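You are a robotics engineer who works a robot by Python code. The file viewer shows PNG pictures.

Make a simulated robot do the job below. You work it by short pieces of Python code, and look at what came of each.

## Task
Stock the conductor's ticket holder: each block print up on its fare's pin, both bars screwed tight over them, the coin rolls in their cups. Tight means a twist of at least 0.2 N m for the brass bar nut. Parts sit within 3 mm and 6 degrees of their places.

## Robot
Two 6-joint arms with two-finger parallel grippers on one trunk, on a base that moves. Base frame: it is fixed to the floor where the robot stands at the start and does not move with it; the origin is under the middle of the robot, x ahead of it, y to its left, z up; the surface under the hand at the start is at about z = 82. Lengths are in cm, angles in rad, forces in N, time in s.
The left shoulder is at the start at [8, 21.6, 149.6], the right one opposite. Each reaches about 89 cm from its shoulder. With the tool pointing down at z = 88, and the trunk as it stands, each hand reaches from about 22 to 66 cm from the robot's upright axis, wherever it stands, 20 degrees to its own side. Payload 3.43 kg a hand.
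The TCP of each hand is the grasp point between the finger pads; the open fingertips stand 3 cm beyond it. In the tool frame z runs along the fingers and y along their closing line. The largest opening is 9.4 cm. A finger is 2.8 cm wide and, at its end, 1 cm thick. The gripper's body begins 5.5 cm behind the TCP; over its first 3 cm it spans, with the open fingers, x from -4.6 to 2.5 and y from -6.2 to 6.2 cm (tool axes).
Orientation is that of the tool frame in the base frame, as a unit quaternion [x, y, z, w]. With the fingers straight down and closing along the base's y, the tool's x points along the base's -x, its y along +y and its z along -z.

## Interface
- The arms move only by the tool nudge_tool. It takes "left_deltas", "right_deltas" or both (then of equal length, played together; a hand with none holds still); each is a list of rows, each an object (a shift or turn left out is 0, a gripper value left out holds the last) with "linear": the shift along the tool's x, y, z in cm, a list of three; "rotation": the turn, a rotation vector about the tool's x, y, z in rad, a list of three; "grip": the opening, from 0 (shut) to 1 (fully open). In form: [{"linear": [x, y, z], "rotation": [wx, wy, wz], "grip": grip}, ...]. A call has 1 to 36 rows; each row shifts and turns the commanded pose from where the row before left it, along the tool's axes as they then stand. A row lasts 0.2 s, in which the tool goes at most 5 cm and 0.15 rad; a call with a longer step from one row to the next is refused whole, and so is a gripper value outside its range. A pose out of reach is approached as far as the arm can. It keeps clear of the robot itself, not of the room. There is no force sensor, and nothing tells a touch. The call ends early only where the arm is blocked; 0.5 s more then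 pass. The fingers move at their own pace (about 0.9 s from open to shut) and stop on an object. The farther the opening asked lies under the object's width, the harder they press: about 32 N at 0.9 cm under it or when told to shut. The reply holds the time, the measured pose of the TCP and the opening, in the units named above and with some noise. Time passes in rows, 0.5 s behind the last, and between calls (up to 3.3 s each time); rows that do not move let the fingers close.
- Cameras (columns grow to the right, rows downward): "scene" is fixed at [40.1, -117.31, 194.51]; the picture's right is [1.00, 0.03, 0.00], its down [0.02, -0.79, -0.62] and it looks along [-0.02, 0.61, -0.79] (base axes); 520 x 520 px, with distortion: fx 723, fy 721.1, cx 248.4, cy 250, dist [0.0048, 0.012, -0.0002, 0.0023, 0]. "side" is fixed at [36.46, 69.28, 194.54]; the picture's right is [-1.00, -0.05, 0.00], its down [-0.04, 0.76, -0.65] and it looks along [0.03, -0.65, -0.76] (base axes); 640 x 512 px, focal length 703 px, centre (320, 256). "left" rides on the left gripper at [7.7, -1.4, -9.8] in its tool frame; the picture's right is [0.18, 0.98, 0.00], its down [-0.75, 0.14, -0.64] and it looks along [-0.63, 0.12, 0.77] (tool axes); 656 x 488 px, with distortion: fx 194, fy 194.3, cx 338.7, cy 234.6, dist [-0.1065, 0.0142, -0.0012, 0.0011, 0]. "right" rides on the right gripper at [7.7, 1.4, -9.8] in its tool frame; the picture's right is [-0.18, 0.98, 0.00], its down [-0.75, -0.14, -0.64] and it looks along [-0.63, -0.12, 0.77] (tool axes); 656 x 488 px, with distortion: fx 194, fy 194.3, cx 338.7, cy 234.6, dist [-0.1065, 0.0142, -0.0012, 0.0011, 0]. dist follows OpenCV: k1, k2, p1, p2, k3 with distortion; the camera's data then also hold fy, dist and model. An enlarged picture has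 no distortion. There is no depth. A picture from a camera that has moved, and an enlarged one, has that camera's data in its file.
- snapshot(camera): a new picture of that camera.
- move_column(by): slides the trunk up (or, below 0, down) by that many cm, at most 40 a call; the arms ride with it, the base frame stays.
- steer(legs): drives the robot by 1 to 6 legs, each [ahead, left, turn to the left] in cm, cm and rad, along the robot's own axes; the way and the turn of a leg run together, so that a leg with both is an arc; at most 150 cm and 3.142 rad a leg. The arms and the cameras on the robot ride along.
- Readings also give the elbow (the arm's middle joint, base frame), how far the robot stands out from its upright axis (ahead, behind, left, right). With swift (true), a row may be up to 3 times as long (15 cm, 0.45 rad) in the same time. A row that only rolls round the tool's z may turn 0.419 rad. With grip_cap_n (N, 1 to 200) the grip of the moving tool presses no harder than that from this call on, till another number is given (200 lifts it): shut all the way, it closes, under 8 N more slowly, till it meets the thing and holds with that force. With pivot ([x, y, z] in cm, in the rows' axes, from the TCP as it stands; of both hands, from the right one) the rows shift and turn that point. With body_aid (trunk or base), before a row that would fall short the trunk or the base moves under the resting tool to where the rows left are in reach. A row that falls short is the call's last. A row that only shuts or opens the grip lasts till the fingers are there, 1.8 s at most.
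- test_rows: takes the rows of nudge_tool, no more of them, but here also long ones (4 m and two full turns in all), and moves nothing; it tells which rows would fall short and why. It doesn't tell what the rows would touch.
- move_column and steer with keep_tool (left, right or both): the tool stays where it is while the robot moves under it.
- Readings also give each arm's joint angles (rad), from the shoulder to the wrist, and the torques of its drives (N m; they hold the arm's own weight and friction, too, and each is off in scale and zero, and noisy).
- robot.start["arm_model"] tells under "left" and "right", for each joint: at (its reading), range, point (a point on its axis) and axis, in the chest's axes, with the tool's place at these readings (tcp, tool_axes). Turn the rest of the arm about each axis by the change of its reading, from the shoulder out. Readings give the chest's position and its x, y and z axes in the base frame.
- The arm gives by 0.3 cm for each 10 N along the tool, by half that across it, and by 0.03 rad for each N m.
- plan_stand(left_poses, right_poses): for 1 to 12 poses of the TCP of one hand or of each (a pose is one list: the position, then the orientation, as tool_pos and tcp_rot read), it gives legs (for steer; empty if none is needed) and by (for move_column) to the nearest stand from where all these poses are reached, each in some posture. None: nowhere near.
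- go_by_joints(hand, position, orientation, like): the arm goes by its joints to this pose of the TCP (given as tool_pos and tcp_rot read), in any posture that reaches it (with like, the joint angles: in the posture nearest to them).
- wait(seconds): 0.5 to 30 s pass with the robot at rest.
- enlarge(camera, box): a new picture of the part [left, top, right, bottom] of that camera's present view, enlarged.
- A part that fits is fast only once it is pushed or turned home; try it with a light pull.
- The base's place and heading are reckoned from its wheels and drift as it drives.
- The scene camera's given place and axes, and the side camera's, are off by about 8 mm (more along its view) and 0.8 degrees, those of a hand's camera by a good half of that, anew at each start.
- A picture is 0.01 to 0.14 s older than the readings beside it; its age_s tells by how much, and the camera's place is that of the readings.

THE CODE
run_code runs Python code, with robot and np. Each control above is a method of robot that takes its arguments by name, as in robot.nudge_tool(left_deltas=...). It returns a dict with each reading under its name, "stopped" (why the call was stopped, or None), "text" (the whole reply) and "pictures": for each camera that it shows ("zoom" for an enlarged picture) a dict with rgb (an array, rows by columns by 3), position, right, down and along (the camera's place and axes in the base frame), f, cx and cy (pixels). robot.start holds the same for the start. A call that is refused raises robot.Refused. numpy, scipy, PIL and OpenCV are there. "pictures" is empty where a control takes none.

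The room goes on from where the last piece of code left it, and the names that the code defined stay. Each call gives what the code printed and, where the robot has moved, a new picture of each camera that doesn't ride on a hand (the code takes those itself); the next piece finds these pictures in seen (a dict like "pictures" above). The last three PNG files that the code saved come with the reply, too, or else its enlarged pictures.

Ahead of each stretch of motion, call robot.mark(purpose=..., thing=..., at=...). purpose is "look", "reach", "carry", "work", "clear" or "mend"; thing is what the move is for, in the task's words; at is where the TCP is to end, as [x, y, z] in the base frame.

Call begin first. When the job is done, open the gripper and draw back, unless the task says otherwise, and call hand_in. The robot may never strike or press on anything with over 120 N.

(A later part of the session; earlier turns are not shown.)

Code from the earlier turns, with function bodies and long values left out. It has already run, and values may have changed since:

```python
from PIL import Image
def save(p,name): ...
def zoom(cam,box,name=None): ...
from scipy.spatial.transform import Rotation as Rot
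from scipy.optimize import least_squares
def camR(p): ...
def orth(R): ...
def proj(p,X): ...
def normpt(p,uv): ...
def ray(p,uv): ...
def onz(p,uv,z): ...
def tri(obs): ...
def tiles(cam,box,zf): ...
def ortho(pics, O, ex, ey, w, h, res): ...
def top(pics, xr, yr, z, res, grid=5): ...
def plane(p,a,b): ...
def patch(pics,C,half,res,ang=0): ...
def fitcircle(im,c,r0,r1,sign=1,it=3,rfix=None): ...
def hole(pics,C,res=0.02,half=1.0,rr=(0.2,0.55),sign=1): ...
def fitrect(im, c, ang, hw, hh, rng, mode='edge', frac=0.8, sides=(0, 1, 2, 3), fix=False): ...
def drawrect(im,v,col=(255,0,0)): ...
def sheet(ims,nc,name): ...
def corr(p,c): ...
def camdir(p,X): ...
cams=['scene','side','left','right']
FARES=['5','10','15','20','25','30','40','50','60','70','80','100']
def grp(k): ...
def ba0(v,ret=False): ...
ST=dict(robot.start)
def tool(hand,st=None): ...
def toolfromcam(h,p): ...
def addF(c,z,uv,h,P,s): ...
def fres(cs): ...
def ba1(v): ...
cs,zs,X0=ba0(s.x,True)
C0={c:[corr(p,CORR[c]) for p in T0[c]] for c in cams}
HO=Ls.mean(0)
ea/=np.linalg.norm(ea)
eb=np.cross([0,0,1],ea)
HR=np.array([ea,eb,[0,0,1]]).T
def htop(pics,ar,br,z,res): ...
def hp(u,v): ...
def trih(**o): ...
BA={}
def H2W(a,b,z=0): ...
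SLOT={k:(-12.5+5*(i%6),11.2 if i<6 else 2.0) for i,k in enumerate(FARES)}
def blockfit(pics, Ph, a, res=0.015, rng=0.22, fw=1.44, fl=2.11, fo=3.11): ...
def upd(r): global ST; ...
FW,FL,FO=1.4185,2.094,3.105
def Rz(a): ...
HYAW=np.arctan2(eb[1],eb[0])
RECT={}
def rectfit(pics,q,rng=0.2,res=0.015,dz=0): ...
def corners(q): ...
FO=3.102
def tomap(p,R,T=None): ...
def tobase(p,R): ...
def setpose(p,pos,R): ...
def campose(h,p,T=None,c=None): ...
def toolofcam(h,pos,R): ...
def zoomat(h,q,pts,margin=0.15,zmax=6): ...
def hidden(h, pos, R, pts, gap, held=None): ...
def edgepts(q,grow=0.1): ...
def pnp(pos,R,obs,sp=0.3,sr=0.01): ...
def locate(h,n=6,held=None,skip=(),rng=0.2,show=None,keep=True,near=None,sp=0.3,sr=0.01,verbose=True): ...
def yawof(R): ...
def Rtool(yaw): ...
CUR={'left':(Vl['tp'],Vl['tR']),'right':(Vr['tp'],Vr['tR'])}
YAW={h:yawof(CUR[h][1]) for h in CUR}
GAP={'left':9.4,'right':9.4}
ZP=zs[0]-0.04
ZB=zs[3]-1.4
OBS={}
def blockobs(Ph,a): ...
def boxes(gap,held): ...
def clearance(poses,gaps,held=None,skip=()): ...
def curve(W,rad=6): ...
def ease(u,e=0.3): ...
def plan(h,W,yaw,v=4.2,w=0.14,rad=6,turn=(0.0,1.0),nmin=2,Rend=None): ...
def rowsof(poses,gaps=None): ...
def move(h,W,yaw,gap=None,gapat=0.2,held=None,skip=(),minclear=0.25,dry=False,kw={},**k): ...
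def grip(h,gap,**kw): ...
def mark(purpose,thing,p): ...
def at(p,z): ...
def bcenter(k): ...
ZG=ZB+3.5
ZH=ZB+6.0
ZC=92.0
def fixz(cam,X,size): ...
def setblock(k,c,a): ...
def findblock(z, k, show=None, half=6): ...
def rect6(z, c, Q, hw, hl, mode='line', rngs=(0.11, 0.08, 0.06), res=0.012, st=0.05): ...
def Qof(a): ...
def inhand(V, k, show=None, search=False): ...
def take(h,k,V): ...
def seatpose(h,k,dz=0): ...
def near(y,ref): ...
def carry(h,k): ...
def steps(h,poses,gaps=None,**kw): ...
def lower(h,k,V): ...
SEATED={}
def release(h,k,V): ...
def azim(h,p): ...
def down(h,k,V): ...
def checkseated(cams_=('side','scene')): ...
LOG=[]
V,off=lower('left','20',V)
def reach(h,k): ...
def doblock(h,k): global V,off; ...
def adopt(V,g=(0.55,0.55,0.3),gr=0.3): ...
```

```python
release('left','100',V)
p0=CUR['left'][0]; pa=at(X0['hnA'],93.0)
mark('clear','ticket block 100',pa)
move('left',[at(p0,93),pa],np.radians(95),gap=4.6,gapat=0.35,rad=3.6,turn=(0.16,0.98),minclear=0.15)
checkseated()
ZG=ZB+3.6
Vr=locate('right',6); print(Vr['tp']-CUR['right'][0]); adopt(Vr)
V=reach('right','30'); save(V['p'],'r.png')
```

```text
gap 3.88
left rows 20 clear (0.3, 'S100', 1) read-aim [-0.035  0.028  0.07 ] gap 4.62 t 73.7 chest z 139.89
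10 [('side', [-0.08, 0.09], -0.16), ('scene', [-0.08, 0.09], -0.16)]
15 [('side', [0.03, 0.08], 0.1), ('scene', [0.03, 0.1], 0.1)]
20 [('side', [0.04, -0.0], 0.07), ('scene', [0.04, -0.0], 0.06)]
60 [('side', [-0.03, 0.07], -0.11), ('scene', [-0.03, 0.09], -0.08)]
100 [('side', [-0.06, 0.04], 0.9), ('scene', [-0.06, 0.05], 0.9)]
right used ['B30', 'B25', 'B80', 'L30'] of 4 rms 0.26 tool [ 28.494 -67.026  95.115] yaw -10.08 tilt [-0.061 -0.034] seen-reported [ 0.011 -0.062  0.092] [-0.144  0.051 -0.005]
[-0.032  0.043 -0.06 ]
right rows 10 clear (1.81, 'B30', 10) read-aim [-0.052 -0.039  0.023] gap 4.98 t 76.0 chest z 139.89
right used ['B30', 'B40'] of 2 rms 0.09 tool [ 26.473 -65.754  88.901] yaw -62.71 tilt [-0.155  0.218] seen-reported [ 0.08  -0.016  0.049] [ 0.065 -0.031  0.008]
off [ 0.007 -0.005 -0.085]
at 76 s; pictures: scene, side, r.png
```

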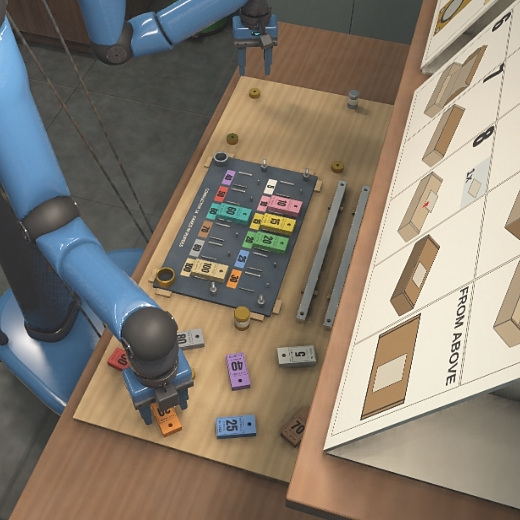

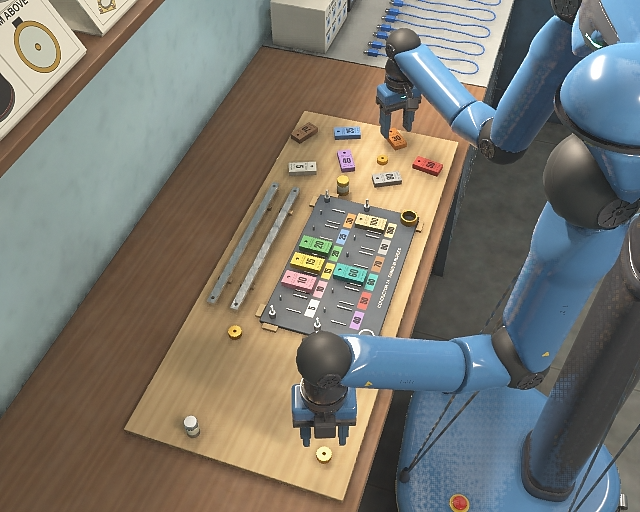

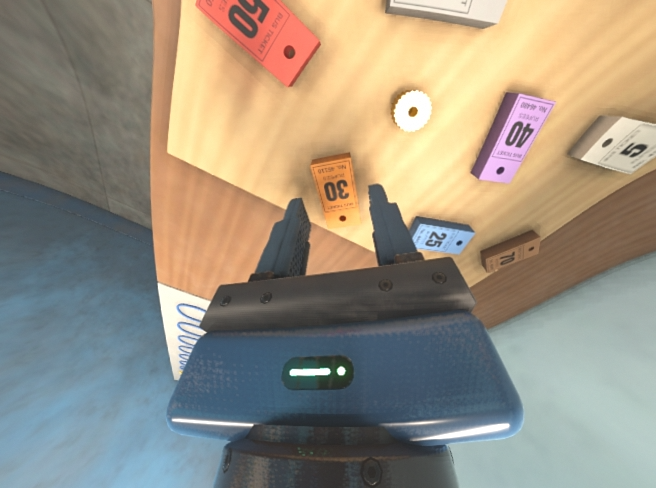

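```python
def reholder():
    global HO,HR,ea,eb,HYAW
    P=[];Q=[]
    for k in FARES:
        for cam in('side','scene'):
            q=RECT['L'+k]; f=rectfit([fixz(cam,q['c'],10)],q,0.15)
            if f['e']<0.004 and abs(f['hw']-2.11)<0.015 and abs(f['hl']-0.912)<0.015: P.append([SLOT[k][0],SLOT[k][1]-6.6]); Q.append(f['c'][:2])
    P=np.array(P); Q=np.array(Q)
    F=lambda v:(v[:2]+P@np.array([[np.sin(v[2]),-np.cos(v[2])],[np.cos(v[2]),np.sin(v[2])]])-Q).ravel()
    s=least_squares(F,[HO[0],HO[1],HYAW],loss='cauchy',f_scale=0.015); print('holder',len(P),'shift',np.r_[s.x[:2]-HO[:2],0]@HR,np.degrees(s.x[2]-HYAW).round(3),'rms',s.fun.std().round(4))
    HO=np.r_[s.x[:2],HO[2]]; HYAW=s.x[2]; HR=Qof(HYAW); ea,eb=HR[:,0],HR[:,1]
    for k in FARES: RECT['L'+k].update(c=H2W(SLOT[k][0],SLOT[k][1]-6.6,0),a=HYAW)
reholder()
V=down('right','30',V)
V=carry('right','30')
```

```text
holder 22 shift [-0.036  0.002  0.   ] 0.007 rms 0.006
gap 3.11
in hand: hole [-2.143 -0.031  2.12 ] turn [ 0.228  0.373 -0.201] e [0.0002, 0.0004, 0.0, 0.0] moved [ 0.057 -0.041  0.04 ]
right rows 13 clear (0.79, 'pin30', 13) read-aim [-0.114  0.149  0.006] gap 3.11 t 80.6 chest z 139.89
right used ['L30', 'L25', 'L20', 'L15', 'B40', 'B80'] of 6 rms 0.4 tool [ 41.132 -38.537  89.196] yaw -15.73 tilt [ 0.473 -0.064] seen-reported [0.119 0.003 0.093] [ 0.041  0.152 -0.072]
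in hand: hole [-2.15  -0.03   2.124] turn [ 0.246  0.165 -0.198] e [0.0004, 0.0006, 0.0001, 0.0] moved [-0.007  0.     0.015]
off [-0.141  0.086 -0.049] [-0.256 -0.247  0.054]
at 81 s; pictures: scene, side, a.png, b.png
```

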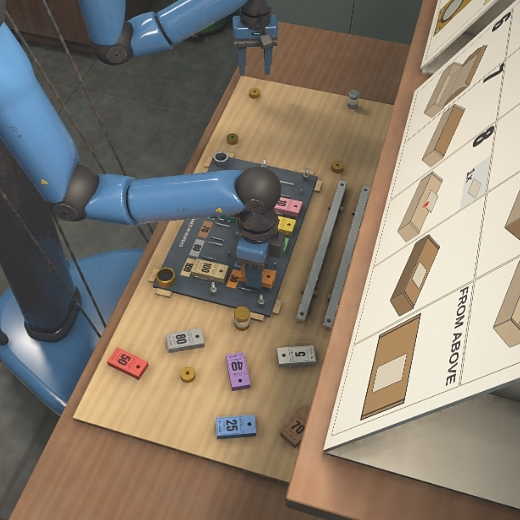

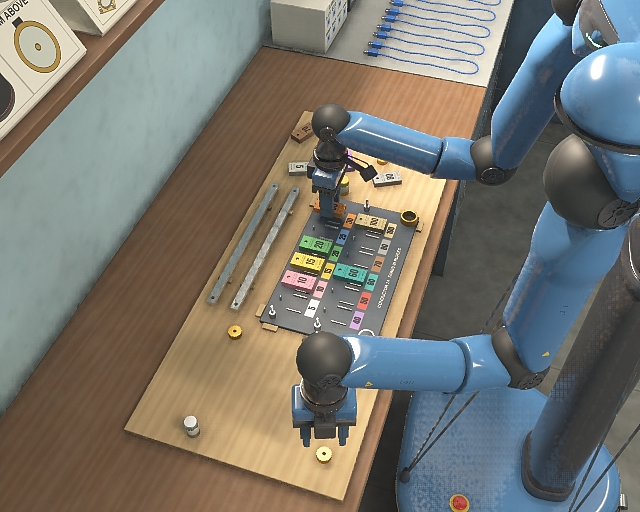

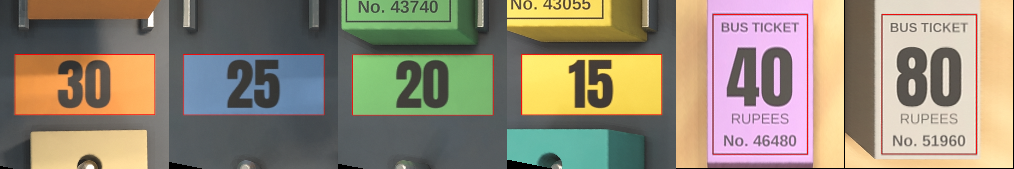

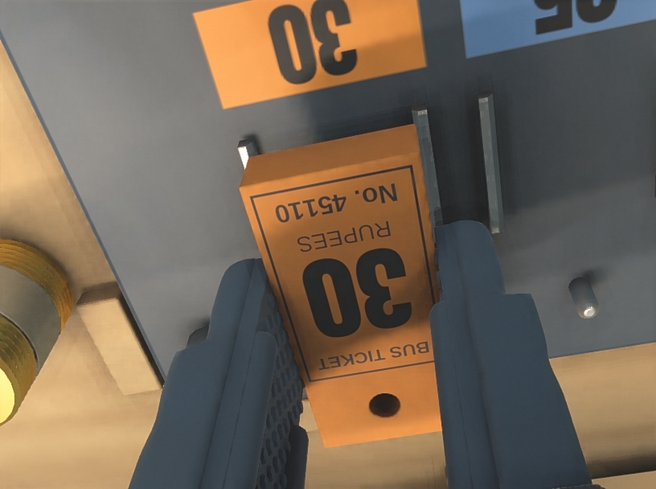

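```python
V,off=lower('right','30',V)
assert abs(off[2])<0.15 and np.hypot(*off[:2])<0.2
release('right','30',V)
doblock('right','25')
```

```text
right used ['L30', 'L25', 'L20', 'L15', 'B40'] of 5 rms 0.4 tool [ 40.949 -38.651  87.357] yaw -15.75 tilt [0.132 0.254] seen-reported [0.108 0.201 0.041] [-0.014  0.133 -0.047]
in hand: hole [-2.155 -0.03   2.138] turn [ 0.214  0.291 -0.215] e [0.0006, 0.0003, 0.0001, 0.0] moved [-0.005 -0.     0.007]
seat off [ 0.019 -0.05   0.003] [0.127 0.206 0.056] torques [-0.5, 11.83, 0.6, 7.34, -0.04, -0.24, 0.05]
gap 3.95
right rows 12 clear (0.27, 'S30', 1) read-aim [-0.204 -0.012  0.193] gap 4.99 t 86.0 chest z 139.89
right used ['B25', 'B40'] of 2 rms 0.07 tool [ 38.063 -67.533  89.087] yaw 6.25 tilt [0.027 0.276] seen-reported [0.024 0.144 0.154] [-0.01   0.017 -0.007]
off [-0.072 -0.122  0.1  ]
gap 3.09
in hand: hole [-2.219 -0.038  2.192] turn [ 0.308 -0.12   0.004] e [0.0, 0.0, 0.0, 0.0] moved [-0.019 -0.038  0.139]
right rows 14 clear (0.87, 'pin25', 14) read-aim [-0.12   0.105  0.045] gap 3.09 t 91.3 chest z 139.89
right used ['L25', 'L30', 'L20', 'L15', 'L10', 'L5'] of 6 rms 0.53 tool [ 42.13  -33.85   89.221] yaw -15.47 tilt [ 0.247 -0.01 ] seen-reported [-0.099  0.051 -0.036] [-0.045 -0.096 -0.063]
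in hand: hole [-2.225 -0.042  2.188] turn [ 0.358 -0.212  0.057] e [0.0004, 0.0008, 0.0001, 0.0002] moved [-0.006 -0.001  0.001]
off [ 0.072 -0.151 -0.104] [-0.412 -0.356  0.055]
right used ['L25', 'L30', 'L20', 'L15', 'L10'] of 5 rms 0.33 tool [ 42.211 -33.818  87.466] yaw -15.43 tilt [0.24 0.28] seen-reported [0.015 0.058 0.015] [-0.082 -0.218 -0.015]
in hand: hole [-2.226 -0.037  2.19 ] turn [ 0.273 -0.11   0.013] e [0.0003, 0.0006, 0.0001, 0.0] moved [-0.001  0.002 -0.004]
seat off [ 0.021 -0.076  0.043] [-0.013 -0.274  0.139] torques [0.04, 12.97, 1.13, 7.6, -0.01, 0.15, -0.11]
at 93 s; pictures: scene, side, a.png, b.png
```

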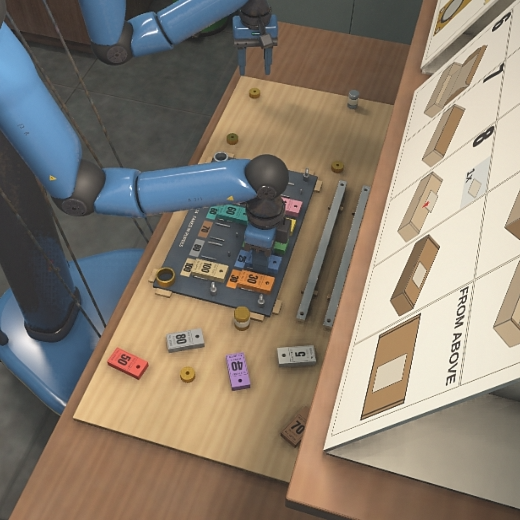

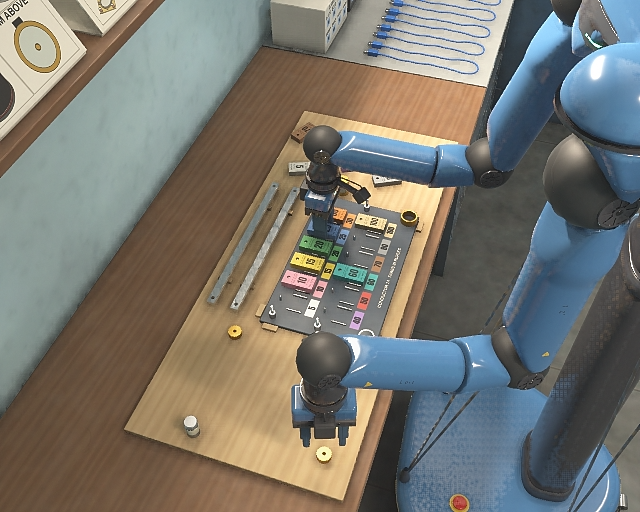

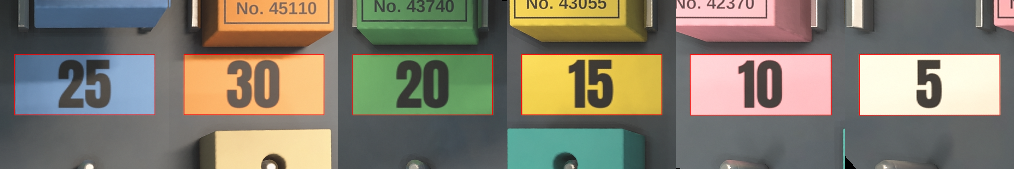

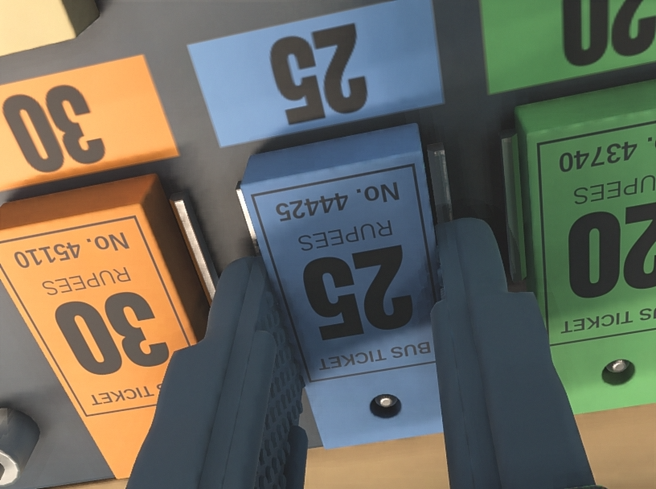

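```python
release('right','25',V)
doblock('right','80')
release('right','80',V)
doblock('right','70')
```

```text
gap 3.92
right rows 10 clear (0.24, 'S20', 1) read-aim [-0.017  0.131 -0.017] gap 5.03 t 95.9 chest z 139.89
right used ['B80', 'L100', 'L80', 'L70'] of 4 rms 0.35 tool [ 28.521 -51.16   88.913] yaw 12.7 tilt [-0.447 -0.038] seen-reported [-0.089  0.049 -0.021] [-0.012  0.111  0.021]
off [-0.031  0.071 -0.073]
gap 3.1
in hand: hole [-2.216 -0.048  2.201] turn [ 0.031 -0.102  0.186] e [0.0002, 0.0002, 0.0, 0.0] moved [-0.016 -0.038  0.146]
right rows 9 clear (0.87, 'pin80', 9) read-aim [-0.034  0.147  0.267] gap 3.1 t 100.5 chest z 139.89
right used ['L80', 'L70', 'L100', 'L60', 'L15', 'L50'] of 6 rms 0.49 tool [ 33.477 -31.181  89.424] yaw -15.15 tilt [-0.281  0.217] seen-reported [-0.125 -0.021  0.019] [-0.092  0.144  0.042]
in hand: hole [-2.231 -0.047  2.211] turn [ 0.156 -0.146  0.186] e [0.0003, 0.0003, 0.0, 0.0001] moved [-0.015  0.001  0.013]
off [-0.165  0.006  0.079] [0.028 0.181 0.253]
right used ['L80', 'L100', 'L70', 'L60', 'L15'] of 5 rms 0.45 tool [ 33.484 -31.44   87.541] yaw -15.63 tilt [-0.252  0.232] seen-reported [-0.011  0.079  0.218] [-0.023 -0.001  0.044]
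in hand: hole [-2.231 -0.047  2.206] turn [ 0.117 -0.232  0.171] e [0.0003, 0.0006, 0.0001, 0.0001] moved [ 0.001 -0.    -0.   ]
seat off [0.084 0.078 0.098] [ 0.057  0.06  -0.213] torques [0.0, 7.01, 0.79, 7.91, -0.2, 0.05, -0.03]
gap 3.92
right rows 16 clear (0.24, 'S80', 1) read-aim [-0.133 -0.092  0.123] gap 5.01 t 105.9 chest z 139.89
right used ['B70', 'B40'] of 2 rms 0.12 tool [ 48.684 -67.245  89.059] yaw 48.62 tilt [-0.148  0.226] seen-reported [0.045 0.    0.053] [-0.054 -0.015 -0.11 ]
off [-0.008 -0.177  0.073]
gap 3.1
in hand: hole [-2.22 -0.05  2.08] turn [ 0.058 -0.655  0.219] e [0.0004, 0.0006, 0.0002, 0.0] moved [-0.02  -0.038  0.056]
right rows 17 clear (0.75, 'pin70', 17) read-aim [-0.182  0.09   0.066] gap 3.1 t 112.0 chest z 139.89
right used ['L70', 'L60', 'L80', 'L50', 'L10', 'L100'] of 6 rms 0.32 tool [ 34.8   -26.406  89.152] yaw -15.39 tilt [-0.816  0.323] seen-reported [-0.008  0.052  0.072] [ 0.013  0.069 -0.017]
in hand: hole [-2.229 -0.048  2.075] turn [-0.016 -0.693  0.185] e [0.0002, 0.0003, 0.0001, 0.0001] moved [-0.01  -0.    -0.004]
off [-0.111 -0.025 -0.077] [0.154 0.144 0.008]
right used ['L80', 'L60', 'L100', 'L50', 'L10'] of 5 rms 0.34 tool [ 34.781 -26.525  87.33 ] yaw -15.32 tilt [-0.836  0.376] seen-reported [0.098 0.018 0.118] [ 0.083  0.094 -0.021]
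in hand: hole [-2.226 -0.047  2.078] turn [ 0.024 -0.53   0.181] e [0.0002, 0.0003, 0.0, 0.0001] moved [ 0.004  0.001 -0.006]
seat off [ 0.005 -0.009  0.004] [0.212 0.332 0.081] torques [-0.55, 8.57, 0.93, 7.78, -0.06, 0.15, 0.02]
at 113 s; pictures: scene, side, a.png, b.png
```

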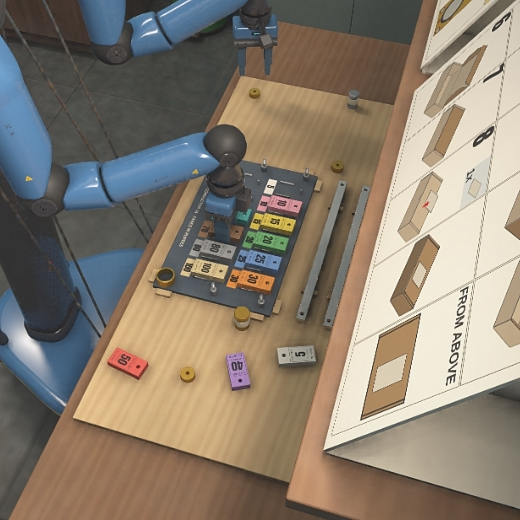

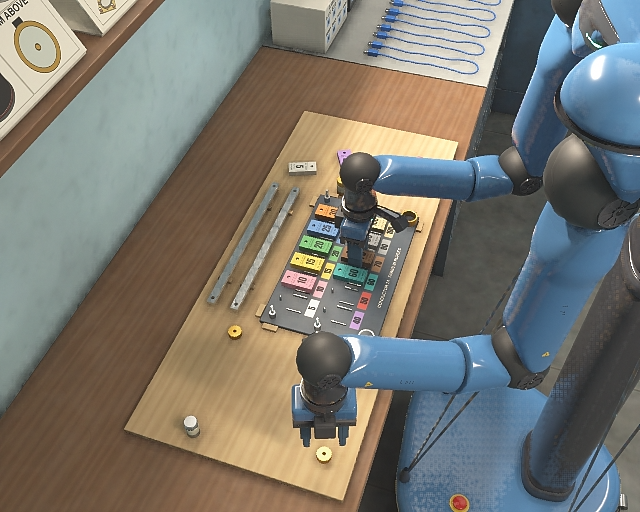

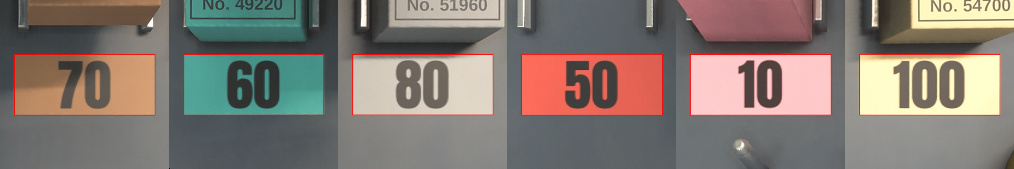

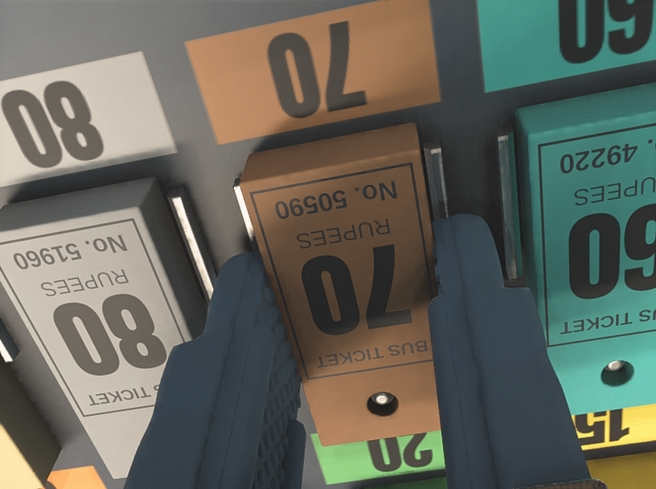

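```python
release('right','70',V)
doblock('right','50')
release('right','50',V)
doblock('right','40')
```

```text
gap 3.9
right rows 14 clear (0.28, 'S70', 1) read-aim [-0.093 -0.091  0.393] gap 5.04 t 117.2 chest z 139.89
right used ['B50', 'L30'] of 2 rms 0.09 tool [ 18.995 -56.247  89.168] yaw -25.77 tilt [ 0.172 -0.264] seen-reported [0.043 0.051 0.103] [-0.029 -0.025 -0.07 ]
off [ 0.026 -0.11   0.182]
gap 3.11
in hand: hole [-2.24  -0.043  2.2  ] turn [-0.106  0.017  0.099] e [0.0001, 0.0002, 0.0, 0.0] moved [-0.04  -0.038  0.139]
right rows 17 clear (0.87, 'pin50', 17) read-aim [-0.194  0.162 -0.018] gap 3.11 t 123.3 chest z 139.89
right used ['L50', 'L40', 'L60', 'L70', 'L80', 'L25'] of 6 rms 0.35 tool [ 37.385 -16.696  89.211] yaw -15.44 tilt [-0.224 -0.346] seen-reported [-0.011  0.071  0.057] [ 0.006 -0.    -0.025]
in hand: hole [-2.251 -0.044  2.199] turn [-0.114 -0.021  0.108] e [0.0001, 0.0002, 0.0, 0.0] moved [-0.011 -0.001  0.   ]
off [-0.157 -0.097 -0.116] [-0.241  0.173  0.035]
right used ['L50', 'L40', 'L60', 'L70', 'L80'] of 5 rms 0.42 tool [ 37.51  -16.891  87.474] yaw -15.45 tilt [-0.24  -0.348] seen-reported [-0.002 -0.055  0.137] [-0.008  0.049 -0.012]
in hand: hole [-2.244 -0.045  2.189] turn [-0.065  0.004  0.131] e [0.0003, 0.0006, 0.0001, 0.0001] moved [ 0.007  0.001 -0.011]
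seat off [-0.005  0.069  0.057] [-0.285  0.227  0.009] torques [-0.54, 11.4, 1.06, 7.85, -0.06, 0.1, -0.04]
gap 3.93
right rows 16 clear (0.28, 'S50', 2) read-aim [ 0.01  -0.237  0.073] gap 5.0 t 129.0 chest z 139.89
right used ['B40', 'B5'] of 2 rms 0.12 tool [ 38.245 -57.356  88.961] yaw -78.25 tilt [-0.089 -0.052] seen-reported [-0.007 -0.02   0.165] [ 0.071  0.048 -0.001]
off [ 0.125 -0.212 -0.025]
gap 3.08
in hand: hole [-2.292 -0.047  2.162] turn [0.265 0.168 0.244] e [0.0, 0.0, 0.0, 0.0] moved [-0.092 -0.034  0.093]
right rows 18 clear (0.83, 'pin40', 18) read-aim [-0.056 -0.049  0.177] gap 3.08 t 135.2 chest z 139.89
right used ['L40', 'L50', 'L60', 'L70', 'L20', 'L80'] of 6 rms 0.48 tool [ 38.694 -12.103  89.399] yaw -15.56 tilt [0.18  0.594] seen-reported [-0.003 -0.018  0.025] [-0.003 -0.023 -0.021]
in hand: hole [-2.299 -0.043  2.166] turn [0.322 0.121 0.19 ] e [0.0003, 0.0005, 0.0, 0.0] moved [-0.007  0.001  0.007]
off [ 0.046 -0.017  0.11 ] [ 0.316  0.024 -0.16 ]
right used ['L50', 'L60', 'L70', 'L20', 'L80'] of 5 rms 0.3 tool [ 38.687 -11.997  87.408] yaw -15.59 tilt [0.179 0.476] seen-reported [ 0.08   0.001 -0.065] [0.026 0.066 0.024]
in hand: hole [-2.302 -0.047  2.167] turn [0.212 0.015 0.213] e [0.0003, 0.0005, 0.0, 0.0001] moved [-0.002 -0.002  0.007]
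seat off [-0.047 -0.054  0.014] [ 0.276 -0.107 -0.212] torques [-0.48, 13.83, 0.83, 7.82, 0.31, 0.2, -0.05]
at 137 s; pictures: scene, side, a.png, b.png
```

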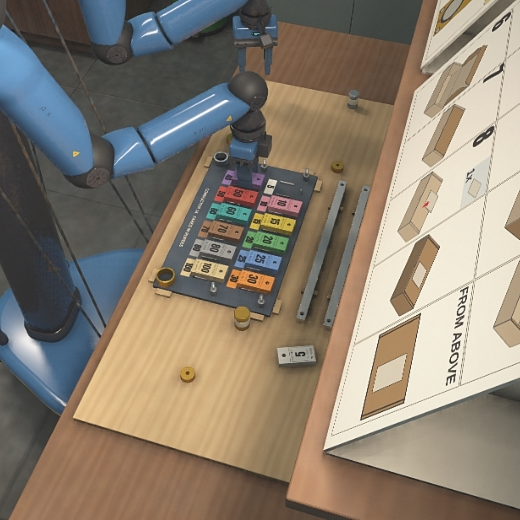

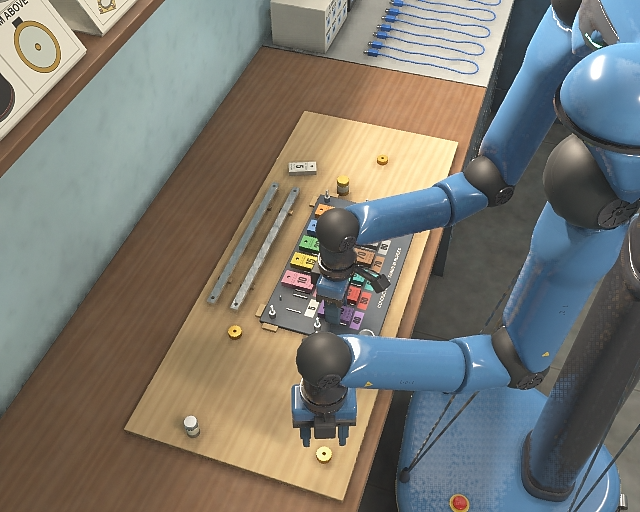

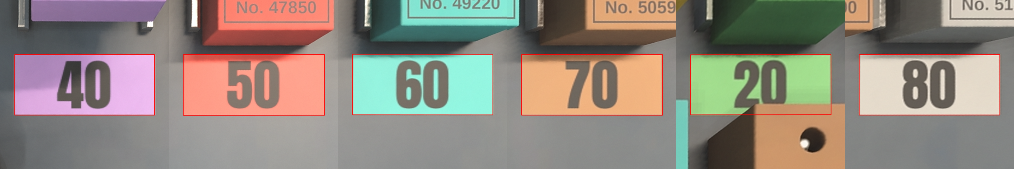

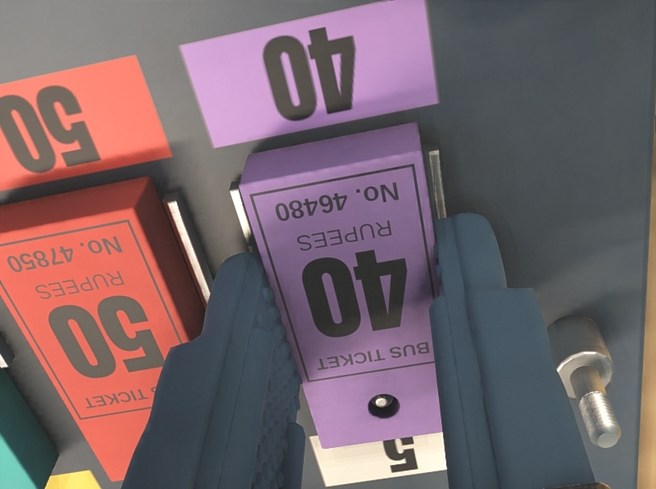

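```python
q0=setpose(V['p'],V['pos'],V['R']); P=H2W(-16.8,2.0,0)
z=setpose(zoomat('right',q0,np.array([at(P,ZP-0.5),at(P,ZP+3.8)])),V['pos'],V['R'])
d=P-V['pos']; d[2]=0; d/=np.linalg.norm(d); ex=np.cross(d,[0,0,1])
Image.fromarray(ortho([z],at(P,ZP+4)-ex*1.5,ex,[0,0,-1],300,450,0.01)).resize((600,900)).save('stud.png')
release('right','40',V)
doblock('right','5')
Image.open('stud.png').save('c.png')
```

```text
gap 3.92
right rows 30 clear (0.31, 'S40', 3) read-aim [ 0.013 -0.021  0.313] gap 5.03 t 143.7 chest z 139.89
right used ['B5'] of 1 rms 0.05 tool [ 48.388 -54.019  89.096] yaw -173.6 tilt [-0.126  0.056] seen-reported [ 0.079 -0.041  0.174] [ 0.003 -0.031  0.013]
off [ 0.184 -0.078  0.109]
gap 3.13
in hand: hole [-2.277 -0.034  2.177] turn [-0.142  0.163 -0.117] e [0.0002, 0.0004, 0.0001, 0.0] moved [-0.077 -0.04   0.108]
right rows 28 clear (0.85, 'pin5', 28) read-aim [-0.158  0.136  0.061] gap 3.13 t 151.9 chest z 139.89
right used ['L5', 'L10', 'L15', 'L20', 'L25', 'L30'] of 6 rms 0.39 tool [ 47.525 -14.398  89.328] yaw -15.92 tilt [ 0.294 -0.45 ] seen-reported [-0.077  0.064  0.015] [ 0.092 -0.134  0.007]
in hand: hole [-2.278 -0.034  2.174] turn [-0.131  0.065 -0.118] e [0.0003, 0.0005, 0.0001, 0.0] moved [-0.001 -0.001  0.002]
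off [-0.096 -0.118  0.029] [-0.306 -0.268 -0.218]
right used ['L10', 'L15', 'L20', 'L25', 'L30'] of 5 rms 0.33 tool [ 47.543 -14.449  87.434] yaw -15.48 tilt [ 0.221 -0.053] seen-reported [0.12  0.008 0.079] [-0.002 -0.123 -0.052]
in hand: hole [-2.284 -0.035  2.185] turn [-0.132  0.141 -0.116] e [0.0004, 0.0006, 0.0001, 0.0001] moved [-0.006 -0.     0.006]
seat off [-0.051 -0.079  0.027] [ 0.111 -0.12   0.225] torques [-0.82, 16.84, 0.5, 8.47, -0.02, 0.15, 0.06]
at 153 s; pictures: scene, side, a.png, b.png, c.png
```

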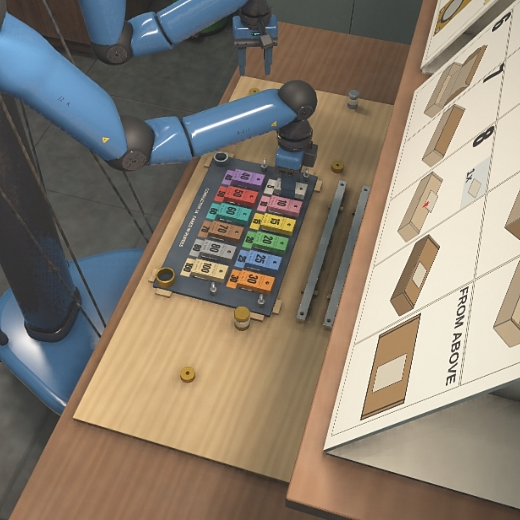

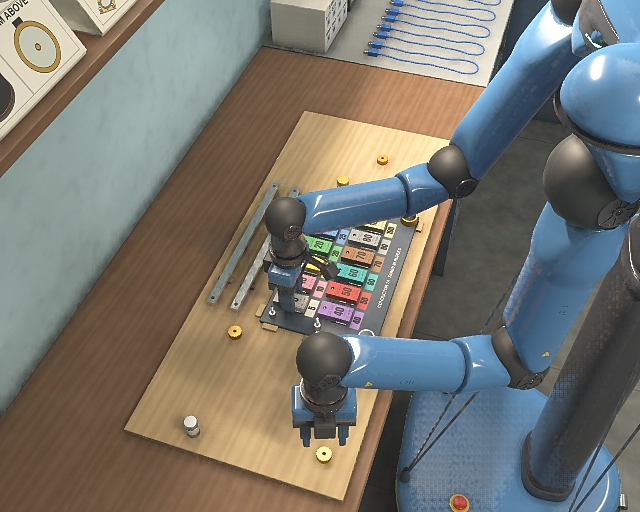

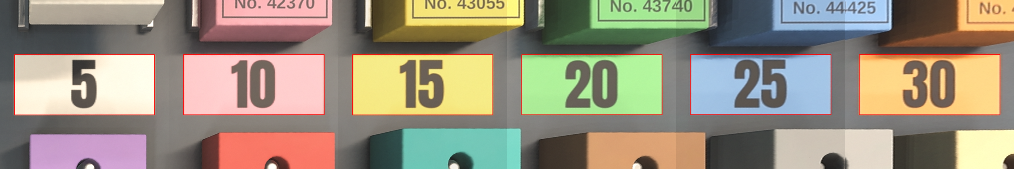

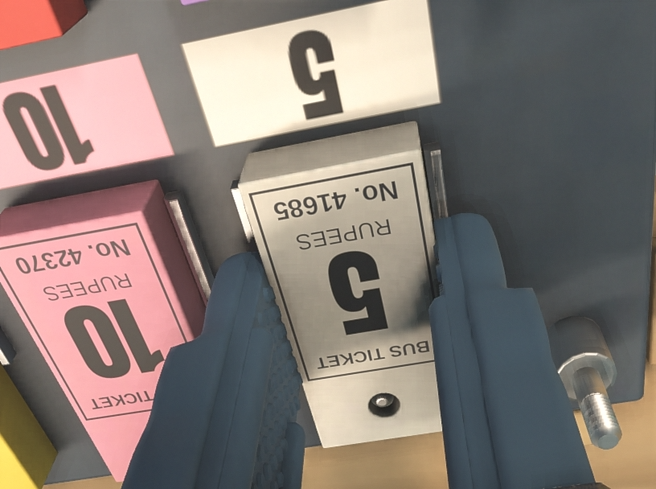

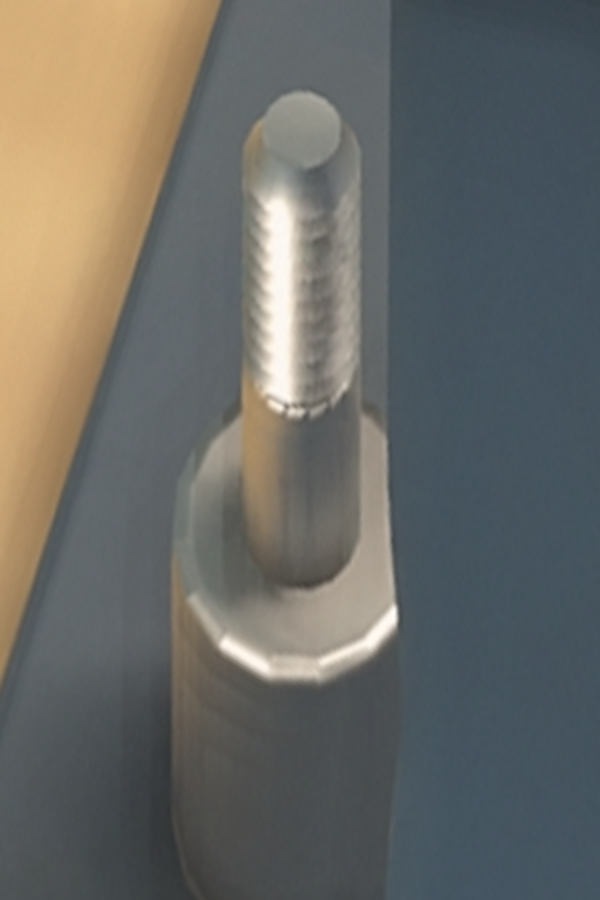

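```python
ims=[]
for k,cl in[('b2L',['side','scene','right']),('b1R',['scene','right','left'])]:
    for c in cl: ims.append(patch(C0[c],X0['h'+k],2.2,0.01,HYAW)[0])
sheet(ims,3,'a.png')
for k in['b1L','b1R','b2L','b2R']:
    for cam in('side','scene'):
        X,R_,e,im=hole([fixz(cam,X0['h'+k],6)],X0['h'+k]); print(k,cam,(X-X0['h'+k])@HR,round(R_,3),round(e,3))
    print((X0['h'+k]-HO)@HR)
for c in cams: print(c,(C0[c][0]['position']-HO)@HR)
```

```text
b1L side [ 0.008 -0.001  0.   ] 0.421 0.009
b1L scene [0.01  0.007 0.   ] 0.405 0.005
[-16.772  18.903   0.756]
b1R side [-0.013 -0.013  0.   ] 0.407 0.008
b1R scene [0.002 0.012 0.   ] 0.406 0.002
[16.852 18.899  0.763]
b2L side [-0.005 -0.003  0.   ] 0.408 0.008
b2L scene [-0.    -0.002  0.   ] 0.405 0.004
[-16.77   23.906   0.761]
b2R side [-0.01  -0.009  0.   ] 0.405 0.008
b2R scene [-0.004 -0.003  0.   ] 0.407 0.003
[16.851 23.904  0.763]
scene [ 88.847  30.566 110.539]
side [-89.981 -24.413 111.105]
left [-20.182   4.872  30.232]
right [23.381  3.404 30.984]
at 153 s; pictures: a.png
```

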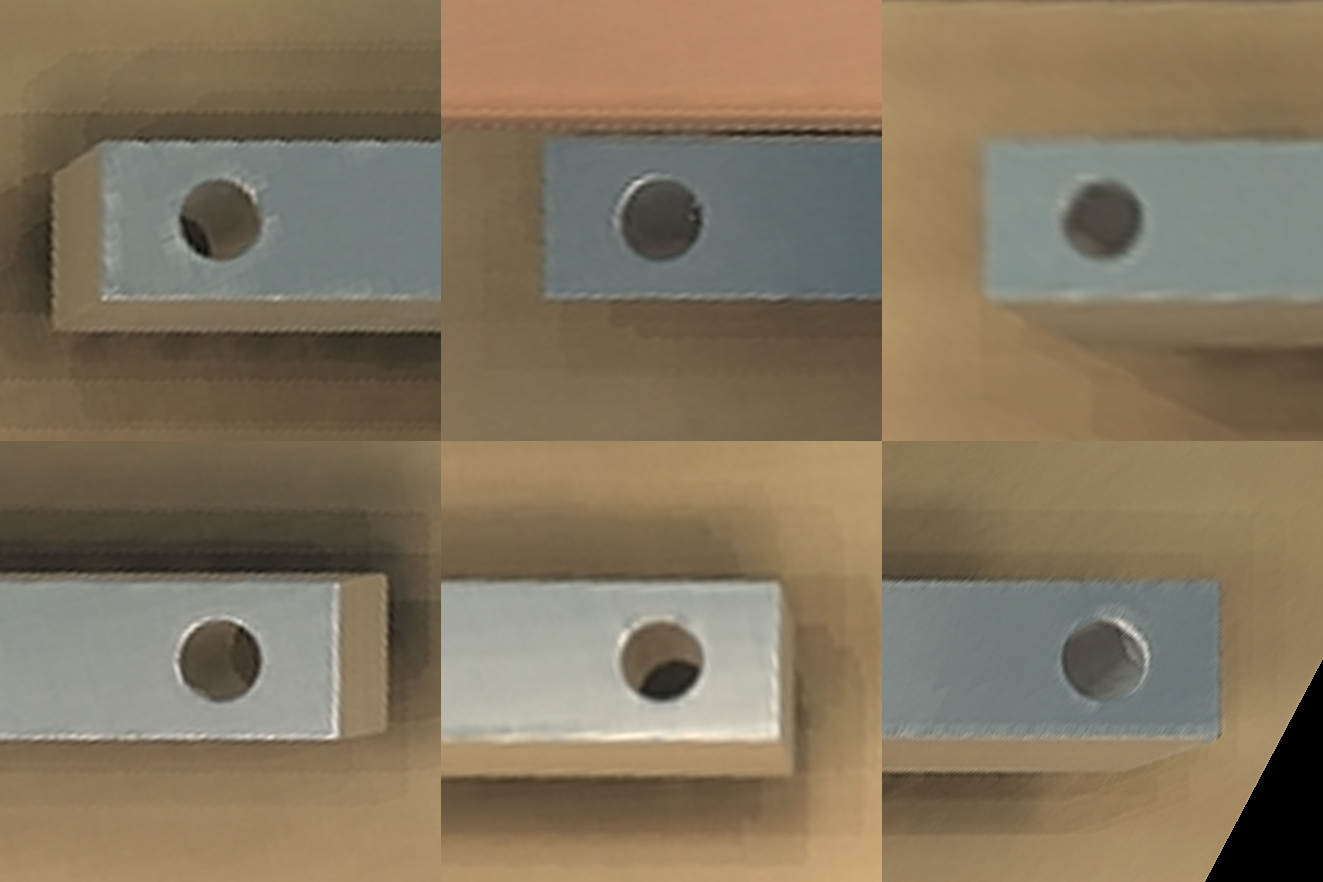

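```python
def regseated():
    for k,q in SEATED.items():
        cs_=[]
        for cam in('side','scene'):
            f=rectfit([fixz(cam,q['c'],9)],q,0.13)
            if f['e']<0.005 and abs(f['hw']-FW)<0.015 and abs(f['hl']-FL)<0.015: cs_.append(f)
        if cs_:
            q['c']=np.mean([f['c'] for f in cs_],0); q['a']=np.mean([f['a'] for f in cs_]); RECT['S'+k]=dict(q)
            hh=(q['c']+FO*np.array([np.cos(q['a']),np.sin(q['a']),0])-HO)@HR
            print(k,len(cs_),(hh[:2]-SLOT[k]).round(2),round(np.degrees(q['a']-HYAW),2),'cams differ',round(np.linalg.norm(cs_[0]['c']-cs_[-1]['c']),3),end=' | ')
        else: RECT.pop('S'+k,None); print(k,'hidden',end=' | ')
    print()
release('right','5',V)
YB=HYAW+np.pi/2; ZBAR=zs[2]
def barc(k): return (X0['hb%sL'%k]+X0['hb%sR'%k])/2
c=barc('1'); p0=CUR['right'][0]; ZGB=ZBAR-0.8+0.2+3
mark('reach','near bar',at(c,ZGB))
move('right',[at(p0,ZC),at(c,ZC),at(c,ZGB+2.2)],YB,gap=3.2,gapat=0.4,rad=3.6,turn=(0.16,0.96),minclear=0.15)
reholder(); regseated()
V=locate('right',7,rng=0.3,show='a.png'); save(V['p'],'r.png'); print((V['tp']-at(c,ZGB+2.2))@HR)
print([ (cam,hole([fixz(cam,X0['h'+k],6)],X0['h'+k])[0]-X0['h'+k]) for cam,k in(('side','b1L'),('scene','b1R'))])
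```

```text
gap 3.91
right rows 17 clear (0.31, 'S5', 2) read-aim [-0.135 -0.005  0.054] gap 3.21 t 157.7 chest z 139.89
holder 20 shift [-0.002 -0.004  0.   ] -0.001 rms 0.007
10 2 [-0.04  0.09] -0.16 cams differ 0.005 | 15 2 [0.07 0.09] 0.09 cams differ 0.02 | 20 2 [ 0.07 -0.  ] 0.06 cams differ 0.0 | 60 2 [0.   0.08] -0.1 cams differ 0.015 | 100 2 [0.02 0.04] 0.63 cams differ 0.011 | 30 2 [ 0.03 -0.06] 0.08 cams differ 0.006 | 25 2 [ 0.01 -0.05] 0.19 cams differ 0.01 | 80 2 [0.08 0.05] -0.06 cams differ 0.01 | 70 2 [ 0.   -0.03] 0.03 cams differ 0.008 | 50 2 [ 0.04 -0.03] 0.03 cams differ 0.003 | 40 1 [-0.07 -0.07] -0.13 cams differ 0.0 | 5 2 [-0.09 -0.07] 0.19 cams differ 0.001 | 
right used ['S15', 'S20', 'S25', 'L20', 'L15', 'S60'] of 6 rms 0.27 tool [ 53.838 -29.4    89.14 ] yaw 74.71 tilt [-0.097  0.218] seen-reported [ 0.014 -0.095  0.006] [-0.118 -0.029 -0.096]
[ 0.075  0.012 -0.046]
[('side', array([ 0.001, -0.01 ,  0.   ])), ('scene', array([ 0.009, -0.007,  0.   ]))]
at 158 s; pictures: scene, side, a.png, r.png
```

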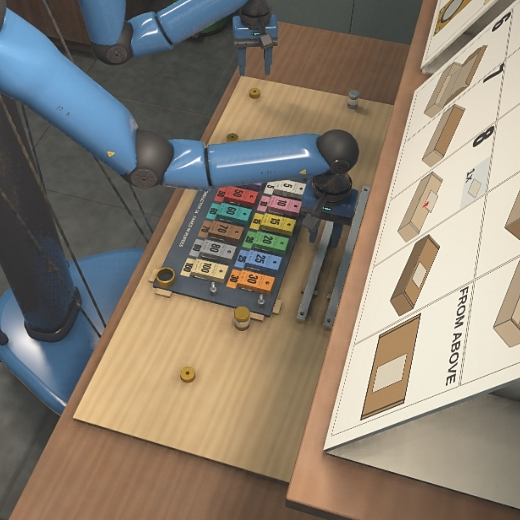

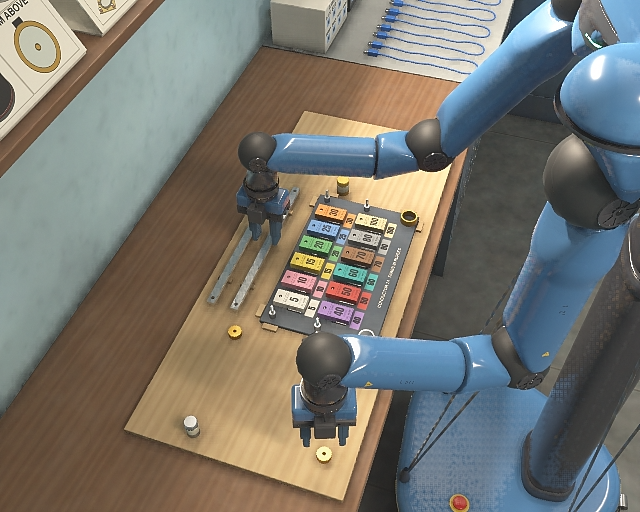

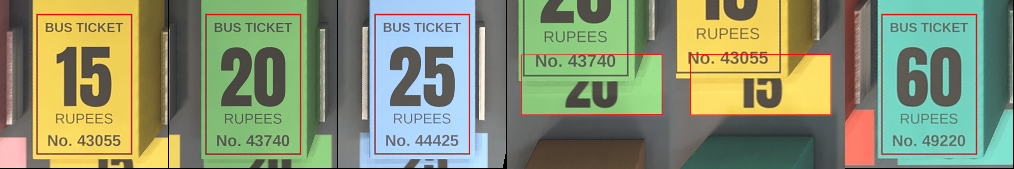

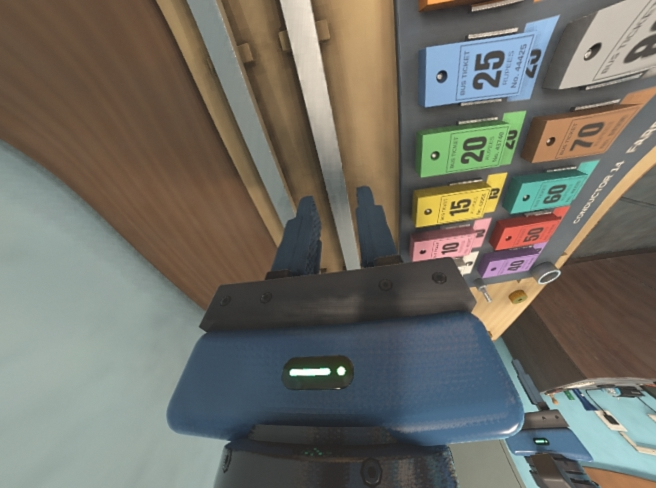

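```python
_hidden0=hidden
PLACED=[]   # boxes in the holder's frame that hide things: centre, half sizes
def hidden(h,pos,R,pts,gap,held=None):
    if _hidden0(h,pos,R,pts,gap,held): return True
    ts=np.linspace(0.55,0.995,120)[:,None,None]; Q=((pos+ts*(pts-pos))-at(HO,ZP))@HR
    B=[((SLOT[k][0],SLOT[k][1]-2.2,0.7),(1.6,3.2,0.7)) for k in SEATED]+PLACED
    return any((np.abs(Q-c)<hs).all(-1).any() for c,hs in B)
HELDBAR=(18,0.85,2.0,3.0); HBAR=[((0,0,2.8),(18,0.8,0.4))]
def barends(PL,PR,show=None):
    # rays to the two holes from the fixed cameras, where they can be seen
    out=[]; ims=[]
    for i,P in enumerate((PL,PR)):
        for cam in('side','scene'):
            z=fixz(cam,P,6); X,R_,e,im=hole([z],P,res=0.0125,rr=(0.15,0.7)); X,R_,e,im=hole([z],X,res=0.0125,rr=(0.3,0.52)); ims.append(im)
            ok=abs(R_-0.41)<0.025 and e<0.012 and np.linalg.norm(X-P)<0.45
            print('LR'[i],cam,((X-P)@HR)[:2],round(R_,3),round(e,3),ok,end=' | ')
            if ok: out.append((i,z['position'],(X-z['position'])/np.linalg.norm(X-z['position'])))
    print()
    if show: sheet(ims,4,show)
    return out
def barfit(PL,PR,rays,sa=0.05,sb=0.3,sz=0.04,stilt=0.003):
    c0=(PL+PR)/2; d=(PR-PL)@HR; y0=np.arctan2(d[1],d[0]); t0=np.arcsin(d[2]/np.linalg.norm(d))
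    def ends(v):
        c=c0+HR@v[:3]; y,t=y0+v[3],t0+v[4]; u=HR@[np.cos(y)*np.cos(t),np.sin(y)*np.cos(t),np.sin(t)]; return c-16.81*u,c+16.81*u
    def F(v):
        E=ends(v); return np.concatenate([np.cross(E[i]-p,dd)/0.012 for i,p,dd in rays]+[v/[sa,sb,sz,0.02,stilt]])
    return ends(least_squares(F,np.zeros(5)).x)
def bargrip(k,V):
    global BARH
    h='right'; adopt(V); c=barc(k); R=Rtool(YB); poses=[(at(c,ZGB+z),R) for z in(1.7,0.9,0.25,0)]
    rows=rowsof([CUR[h]]+poses)+[{'grip':0.5/9.4}]; r=upd(robot.nudge_tool(right_deltas=rows))
    CUR[h]=poses[-1]; YAW[h]=YB; GAP[h]=0.5; print('gap',ST['right_finger_gap'],r['stopped'],ST['right_joint torques'])
    V=locate(h,6,held=HELDBAR); PL,PR=X0['hb%sL'%k],X0['hb%sR'%k]
    E=barfit(PL,PR,barends(PL,PR,'a.png'),sa=0.1,sz=0.02,stilt=0.001)
    BARH=[V['tR'].T@(e-V['tp']) for e in E]; print('holes in the tool frame',BARH); OBS.pop('bar'+k); return V
V=bargrip('1',V)
Image.fromarray(zoom('right',[250,110,420,270])['rgb']).save('b.png')
```

```text
gap 1.54 None [-1.14, 18.38, 1.03, 7.25, -0.09, -0.11, 0.02]
right used ['S15', 'S20', 'S60'] of 3 rms 0.11 tool [ 53.888 -29.295  87.107] yaw 74.34 tilt [-0.052 -0.183] seen-reported [ 0.059 -0.077  0.038] [-0.042 -0.005 -0.108]
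L side [0.013 0.068] 0.431 0.006 True | L scene [-0.064 -0.047] 0.478 0.014 False | R side [-0.012  0.044] 0.408 0.006 True | R scene [0.002 0.07 ] 0.407 0.002 True | 
holes in the tool frame [array([-16.776,  -0.013,   2.462]), array([16.844, -0.046,  2.584])]
at 160 s; pictures: scene, side, a.png, b.png
```

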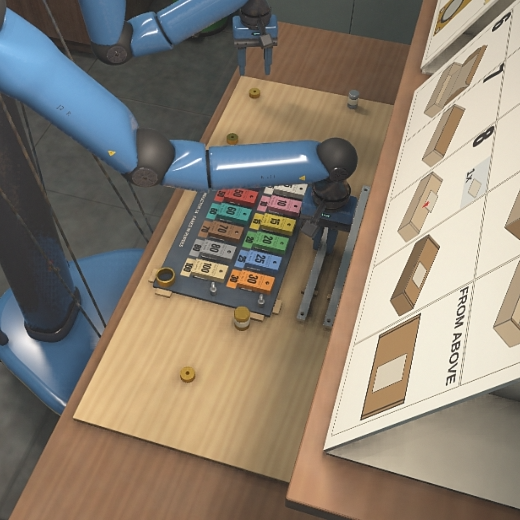

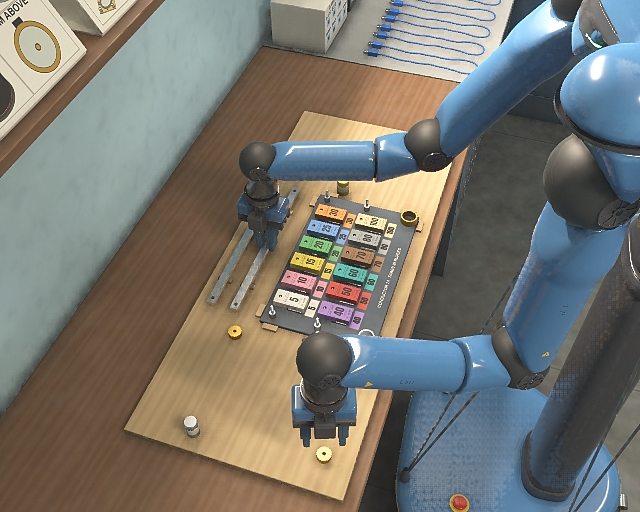

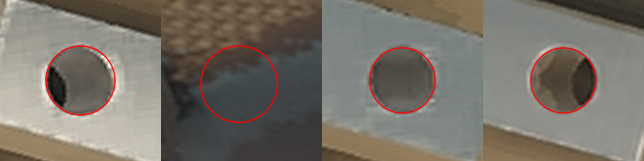

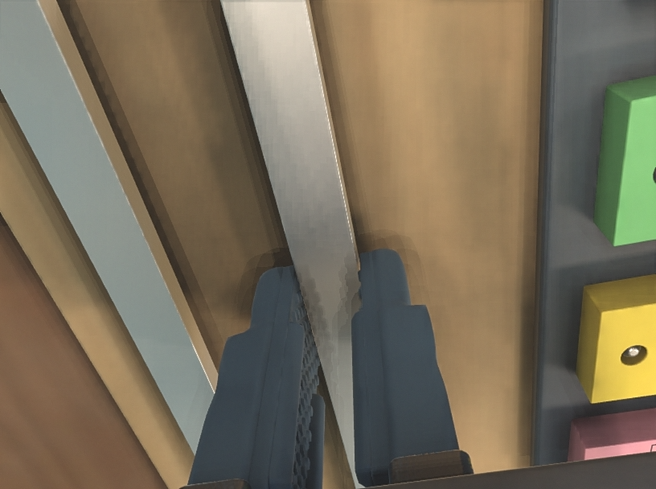

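```python
def barpose(b,dz):
    # tool pose that puts the holes over the studs, the bar's underside dz above the blocks
    u=BARH[1]-BARH[0]; u/=np.linalg.norm(u); R=Rtool(YB); w=R@u; ax=np.cross(w,ea); R=Rot.from_rotvec(ax).as_matrix()@R
    return at(H2W(0,b),ZP+1.4+0.8+dz)-R@((BARH[0]+BARH[1])/2),R
def barlook(b,show='a.png'):
    global BARH
    V=locate('right',6,held=HELDBAR,rng=0.3); P=[V['tp']+V['tR']@x for x in BARH]
    E=barfit(P[0],P[1],barends(P[0],P[1],show),sa=0.04,sb=0.1,sz=0.05,stilt=0.003)
    BARH=[V['tR'].T@(e-V['tp']) for e in E]
    print('holes - studs',(E[0]-at(H2W(-16.8,b),ZP+2.2))@HR,(E[1]-at(H2W(16.8,b),ZP+2.2))@HR,'tool frame',BARH); return V,E
def barcarry(b,name,V):
    adopt(V); p,R=barpose(b,2.5); p0=CUR['right'][0]
    mark('carry',name,barpose(b,0)[0])
    move('right',[at(p0,92.3),at(p,92.3),p],yawof(R),Rend=R,held=HBAR,rad=3.0,v=2.6,skip=[k for k in OBS if k.startswith('bar') ],minclear=0.3)
    return barlook(b)
V,E=barcarry(2.0,'front bar',V)
sheet([fixz('side',at(H2W(-16.8,2),88),9)['rgb'],fixz('scene',at(H2W(16.8,2),88),9)['rgb']],2,'b.png')
```

```text
right rows 12 clear (0.61, 'stud-16.8_2', 12) read-aim [0.044 0.159 0.042] gap 1.54 t 162.2 chest z 139.89
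right used ['S70', 'S20', 'S80', 'S25'] of 4 rms 0.11 tool [ 37.495 -24.675  90.996] yaw 74.31 tilt [-0.147 -0.228] seen-reported [-0.098 -0.024  0.055] [-0.268 -0.078  0.024]
L side [0.049 0.028] 0.412 0.005 True | L scene [-0.036  0.002] 0.403 0.006 True | R side [0.037 0.029] 0.406 0.004 True | R scene [-0.005  0.012] 0.41 0.006 True | 
holes - studs [ 0.005 -0.039  2.522] [ 0.025 -0.062  2.528] tool frame [array([-16.763,  -0.028,   2.414]), array([16.856, -0.066,  2.559])]
at 162 s; pictures: scene, side, a.png, b.png
```

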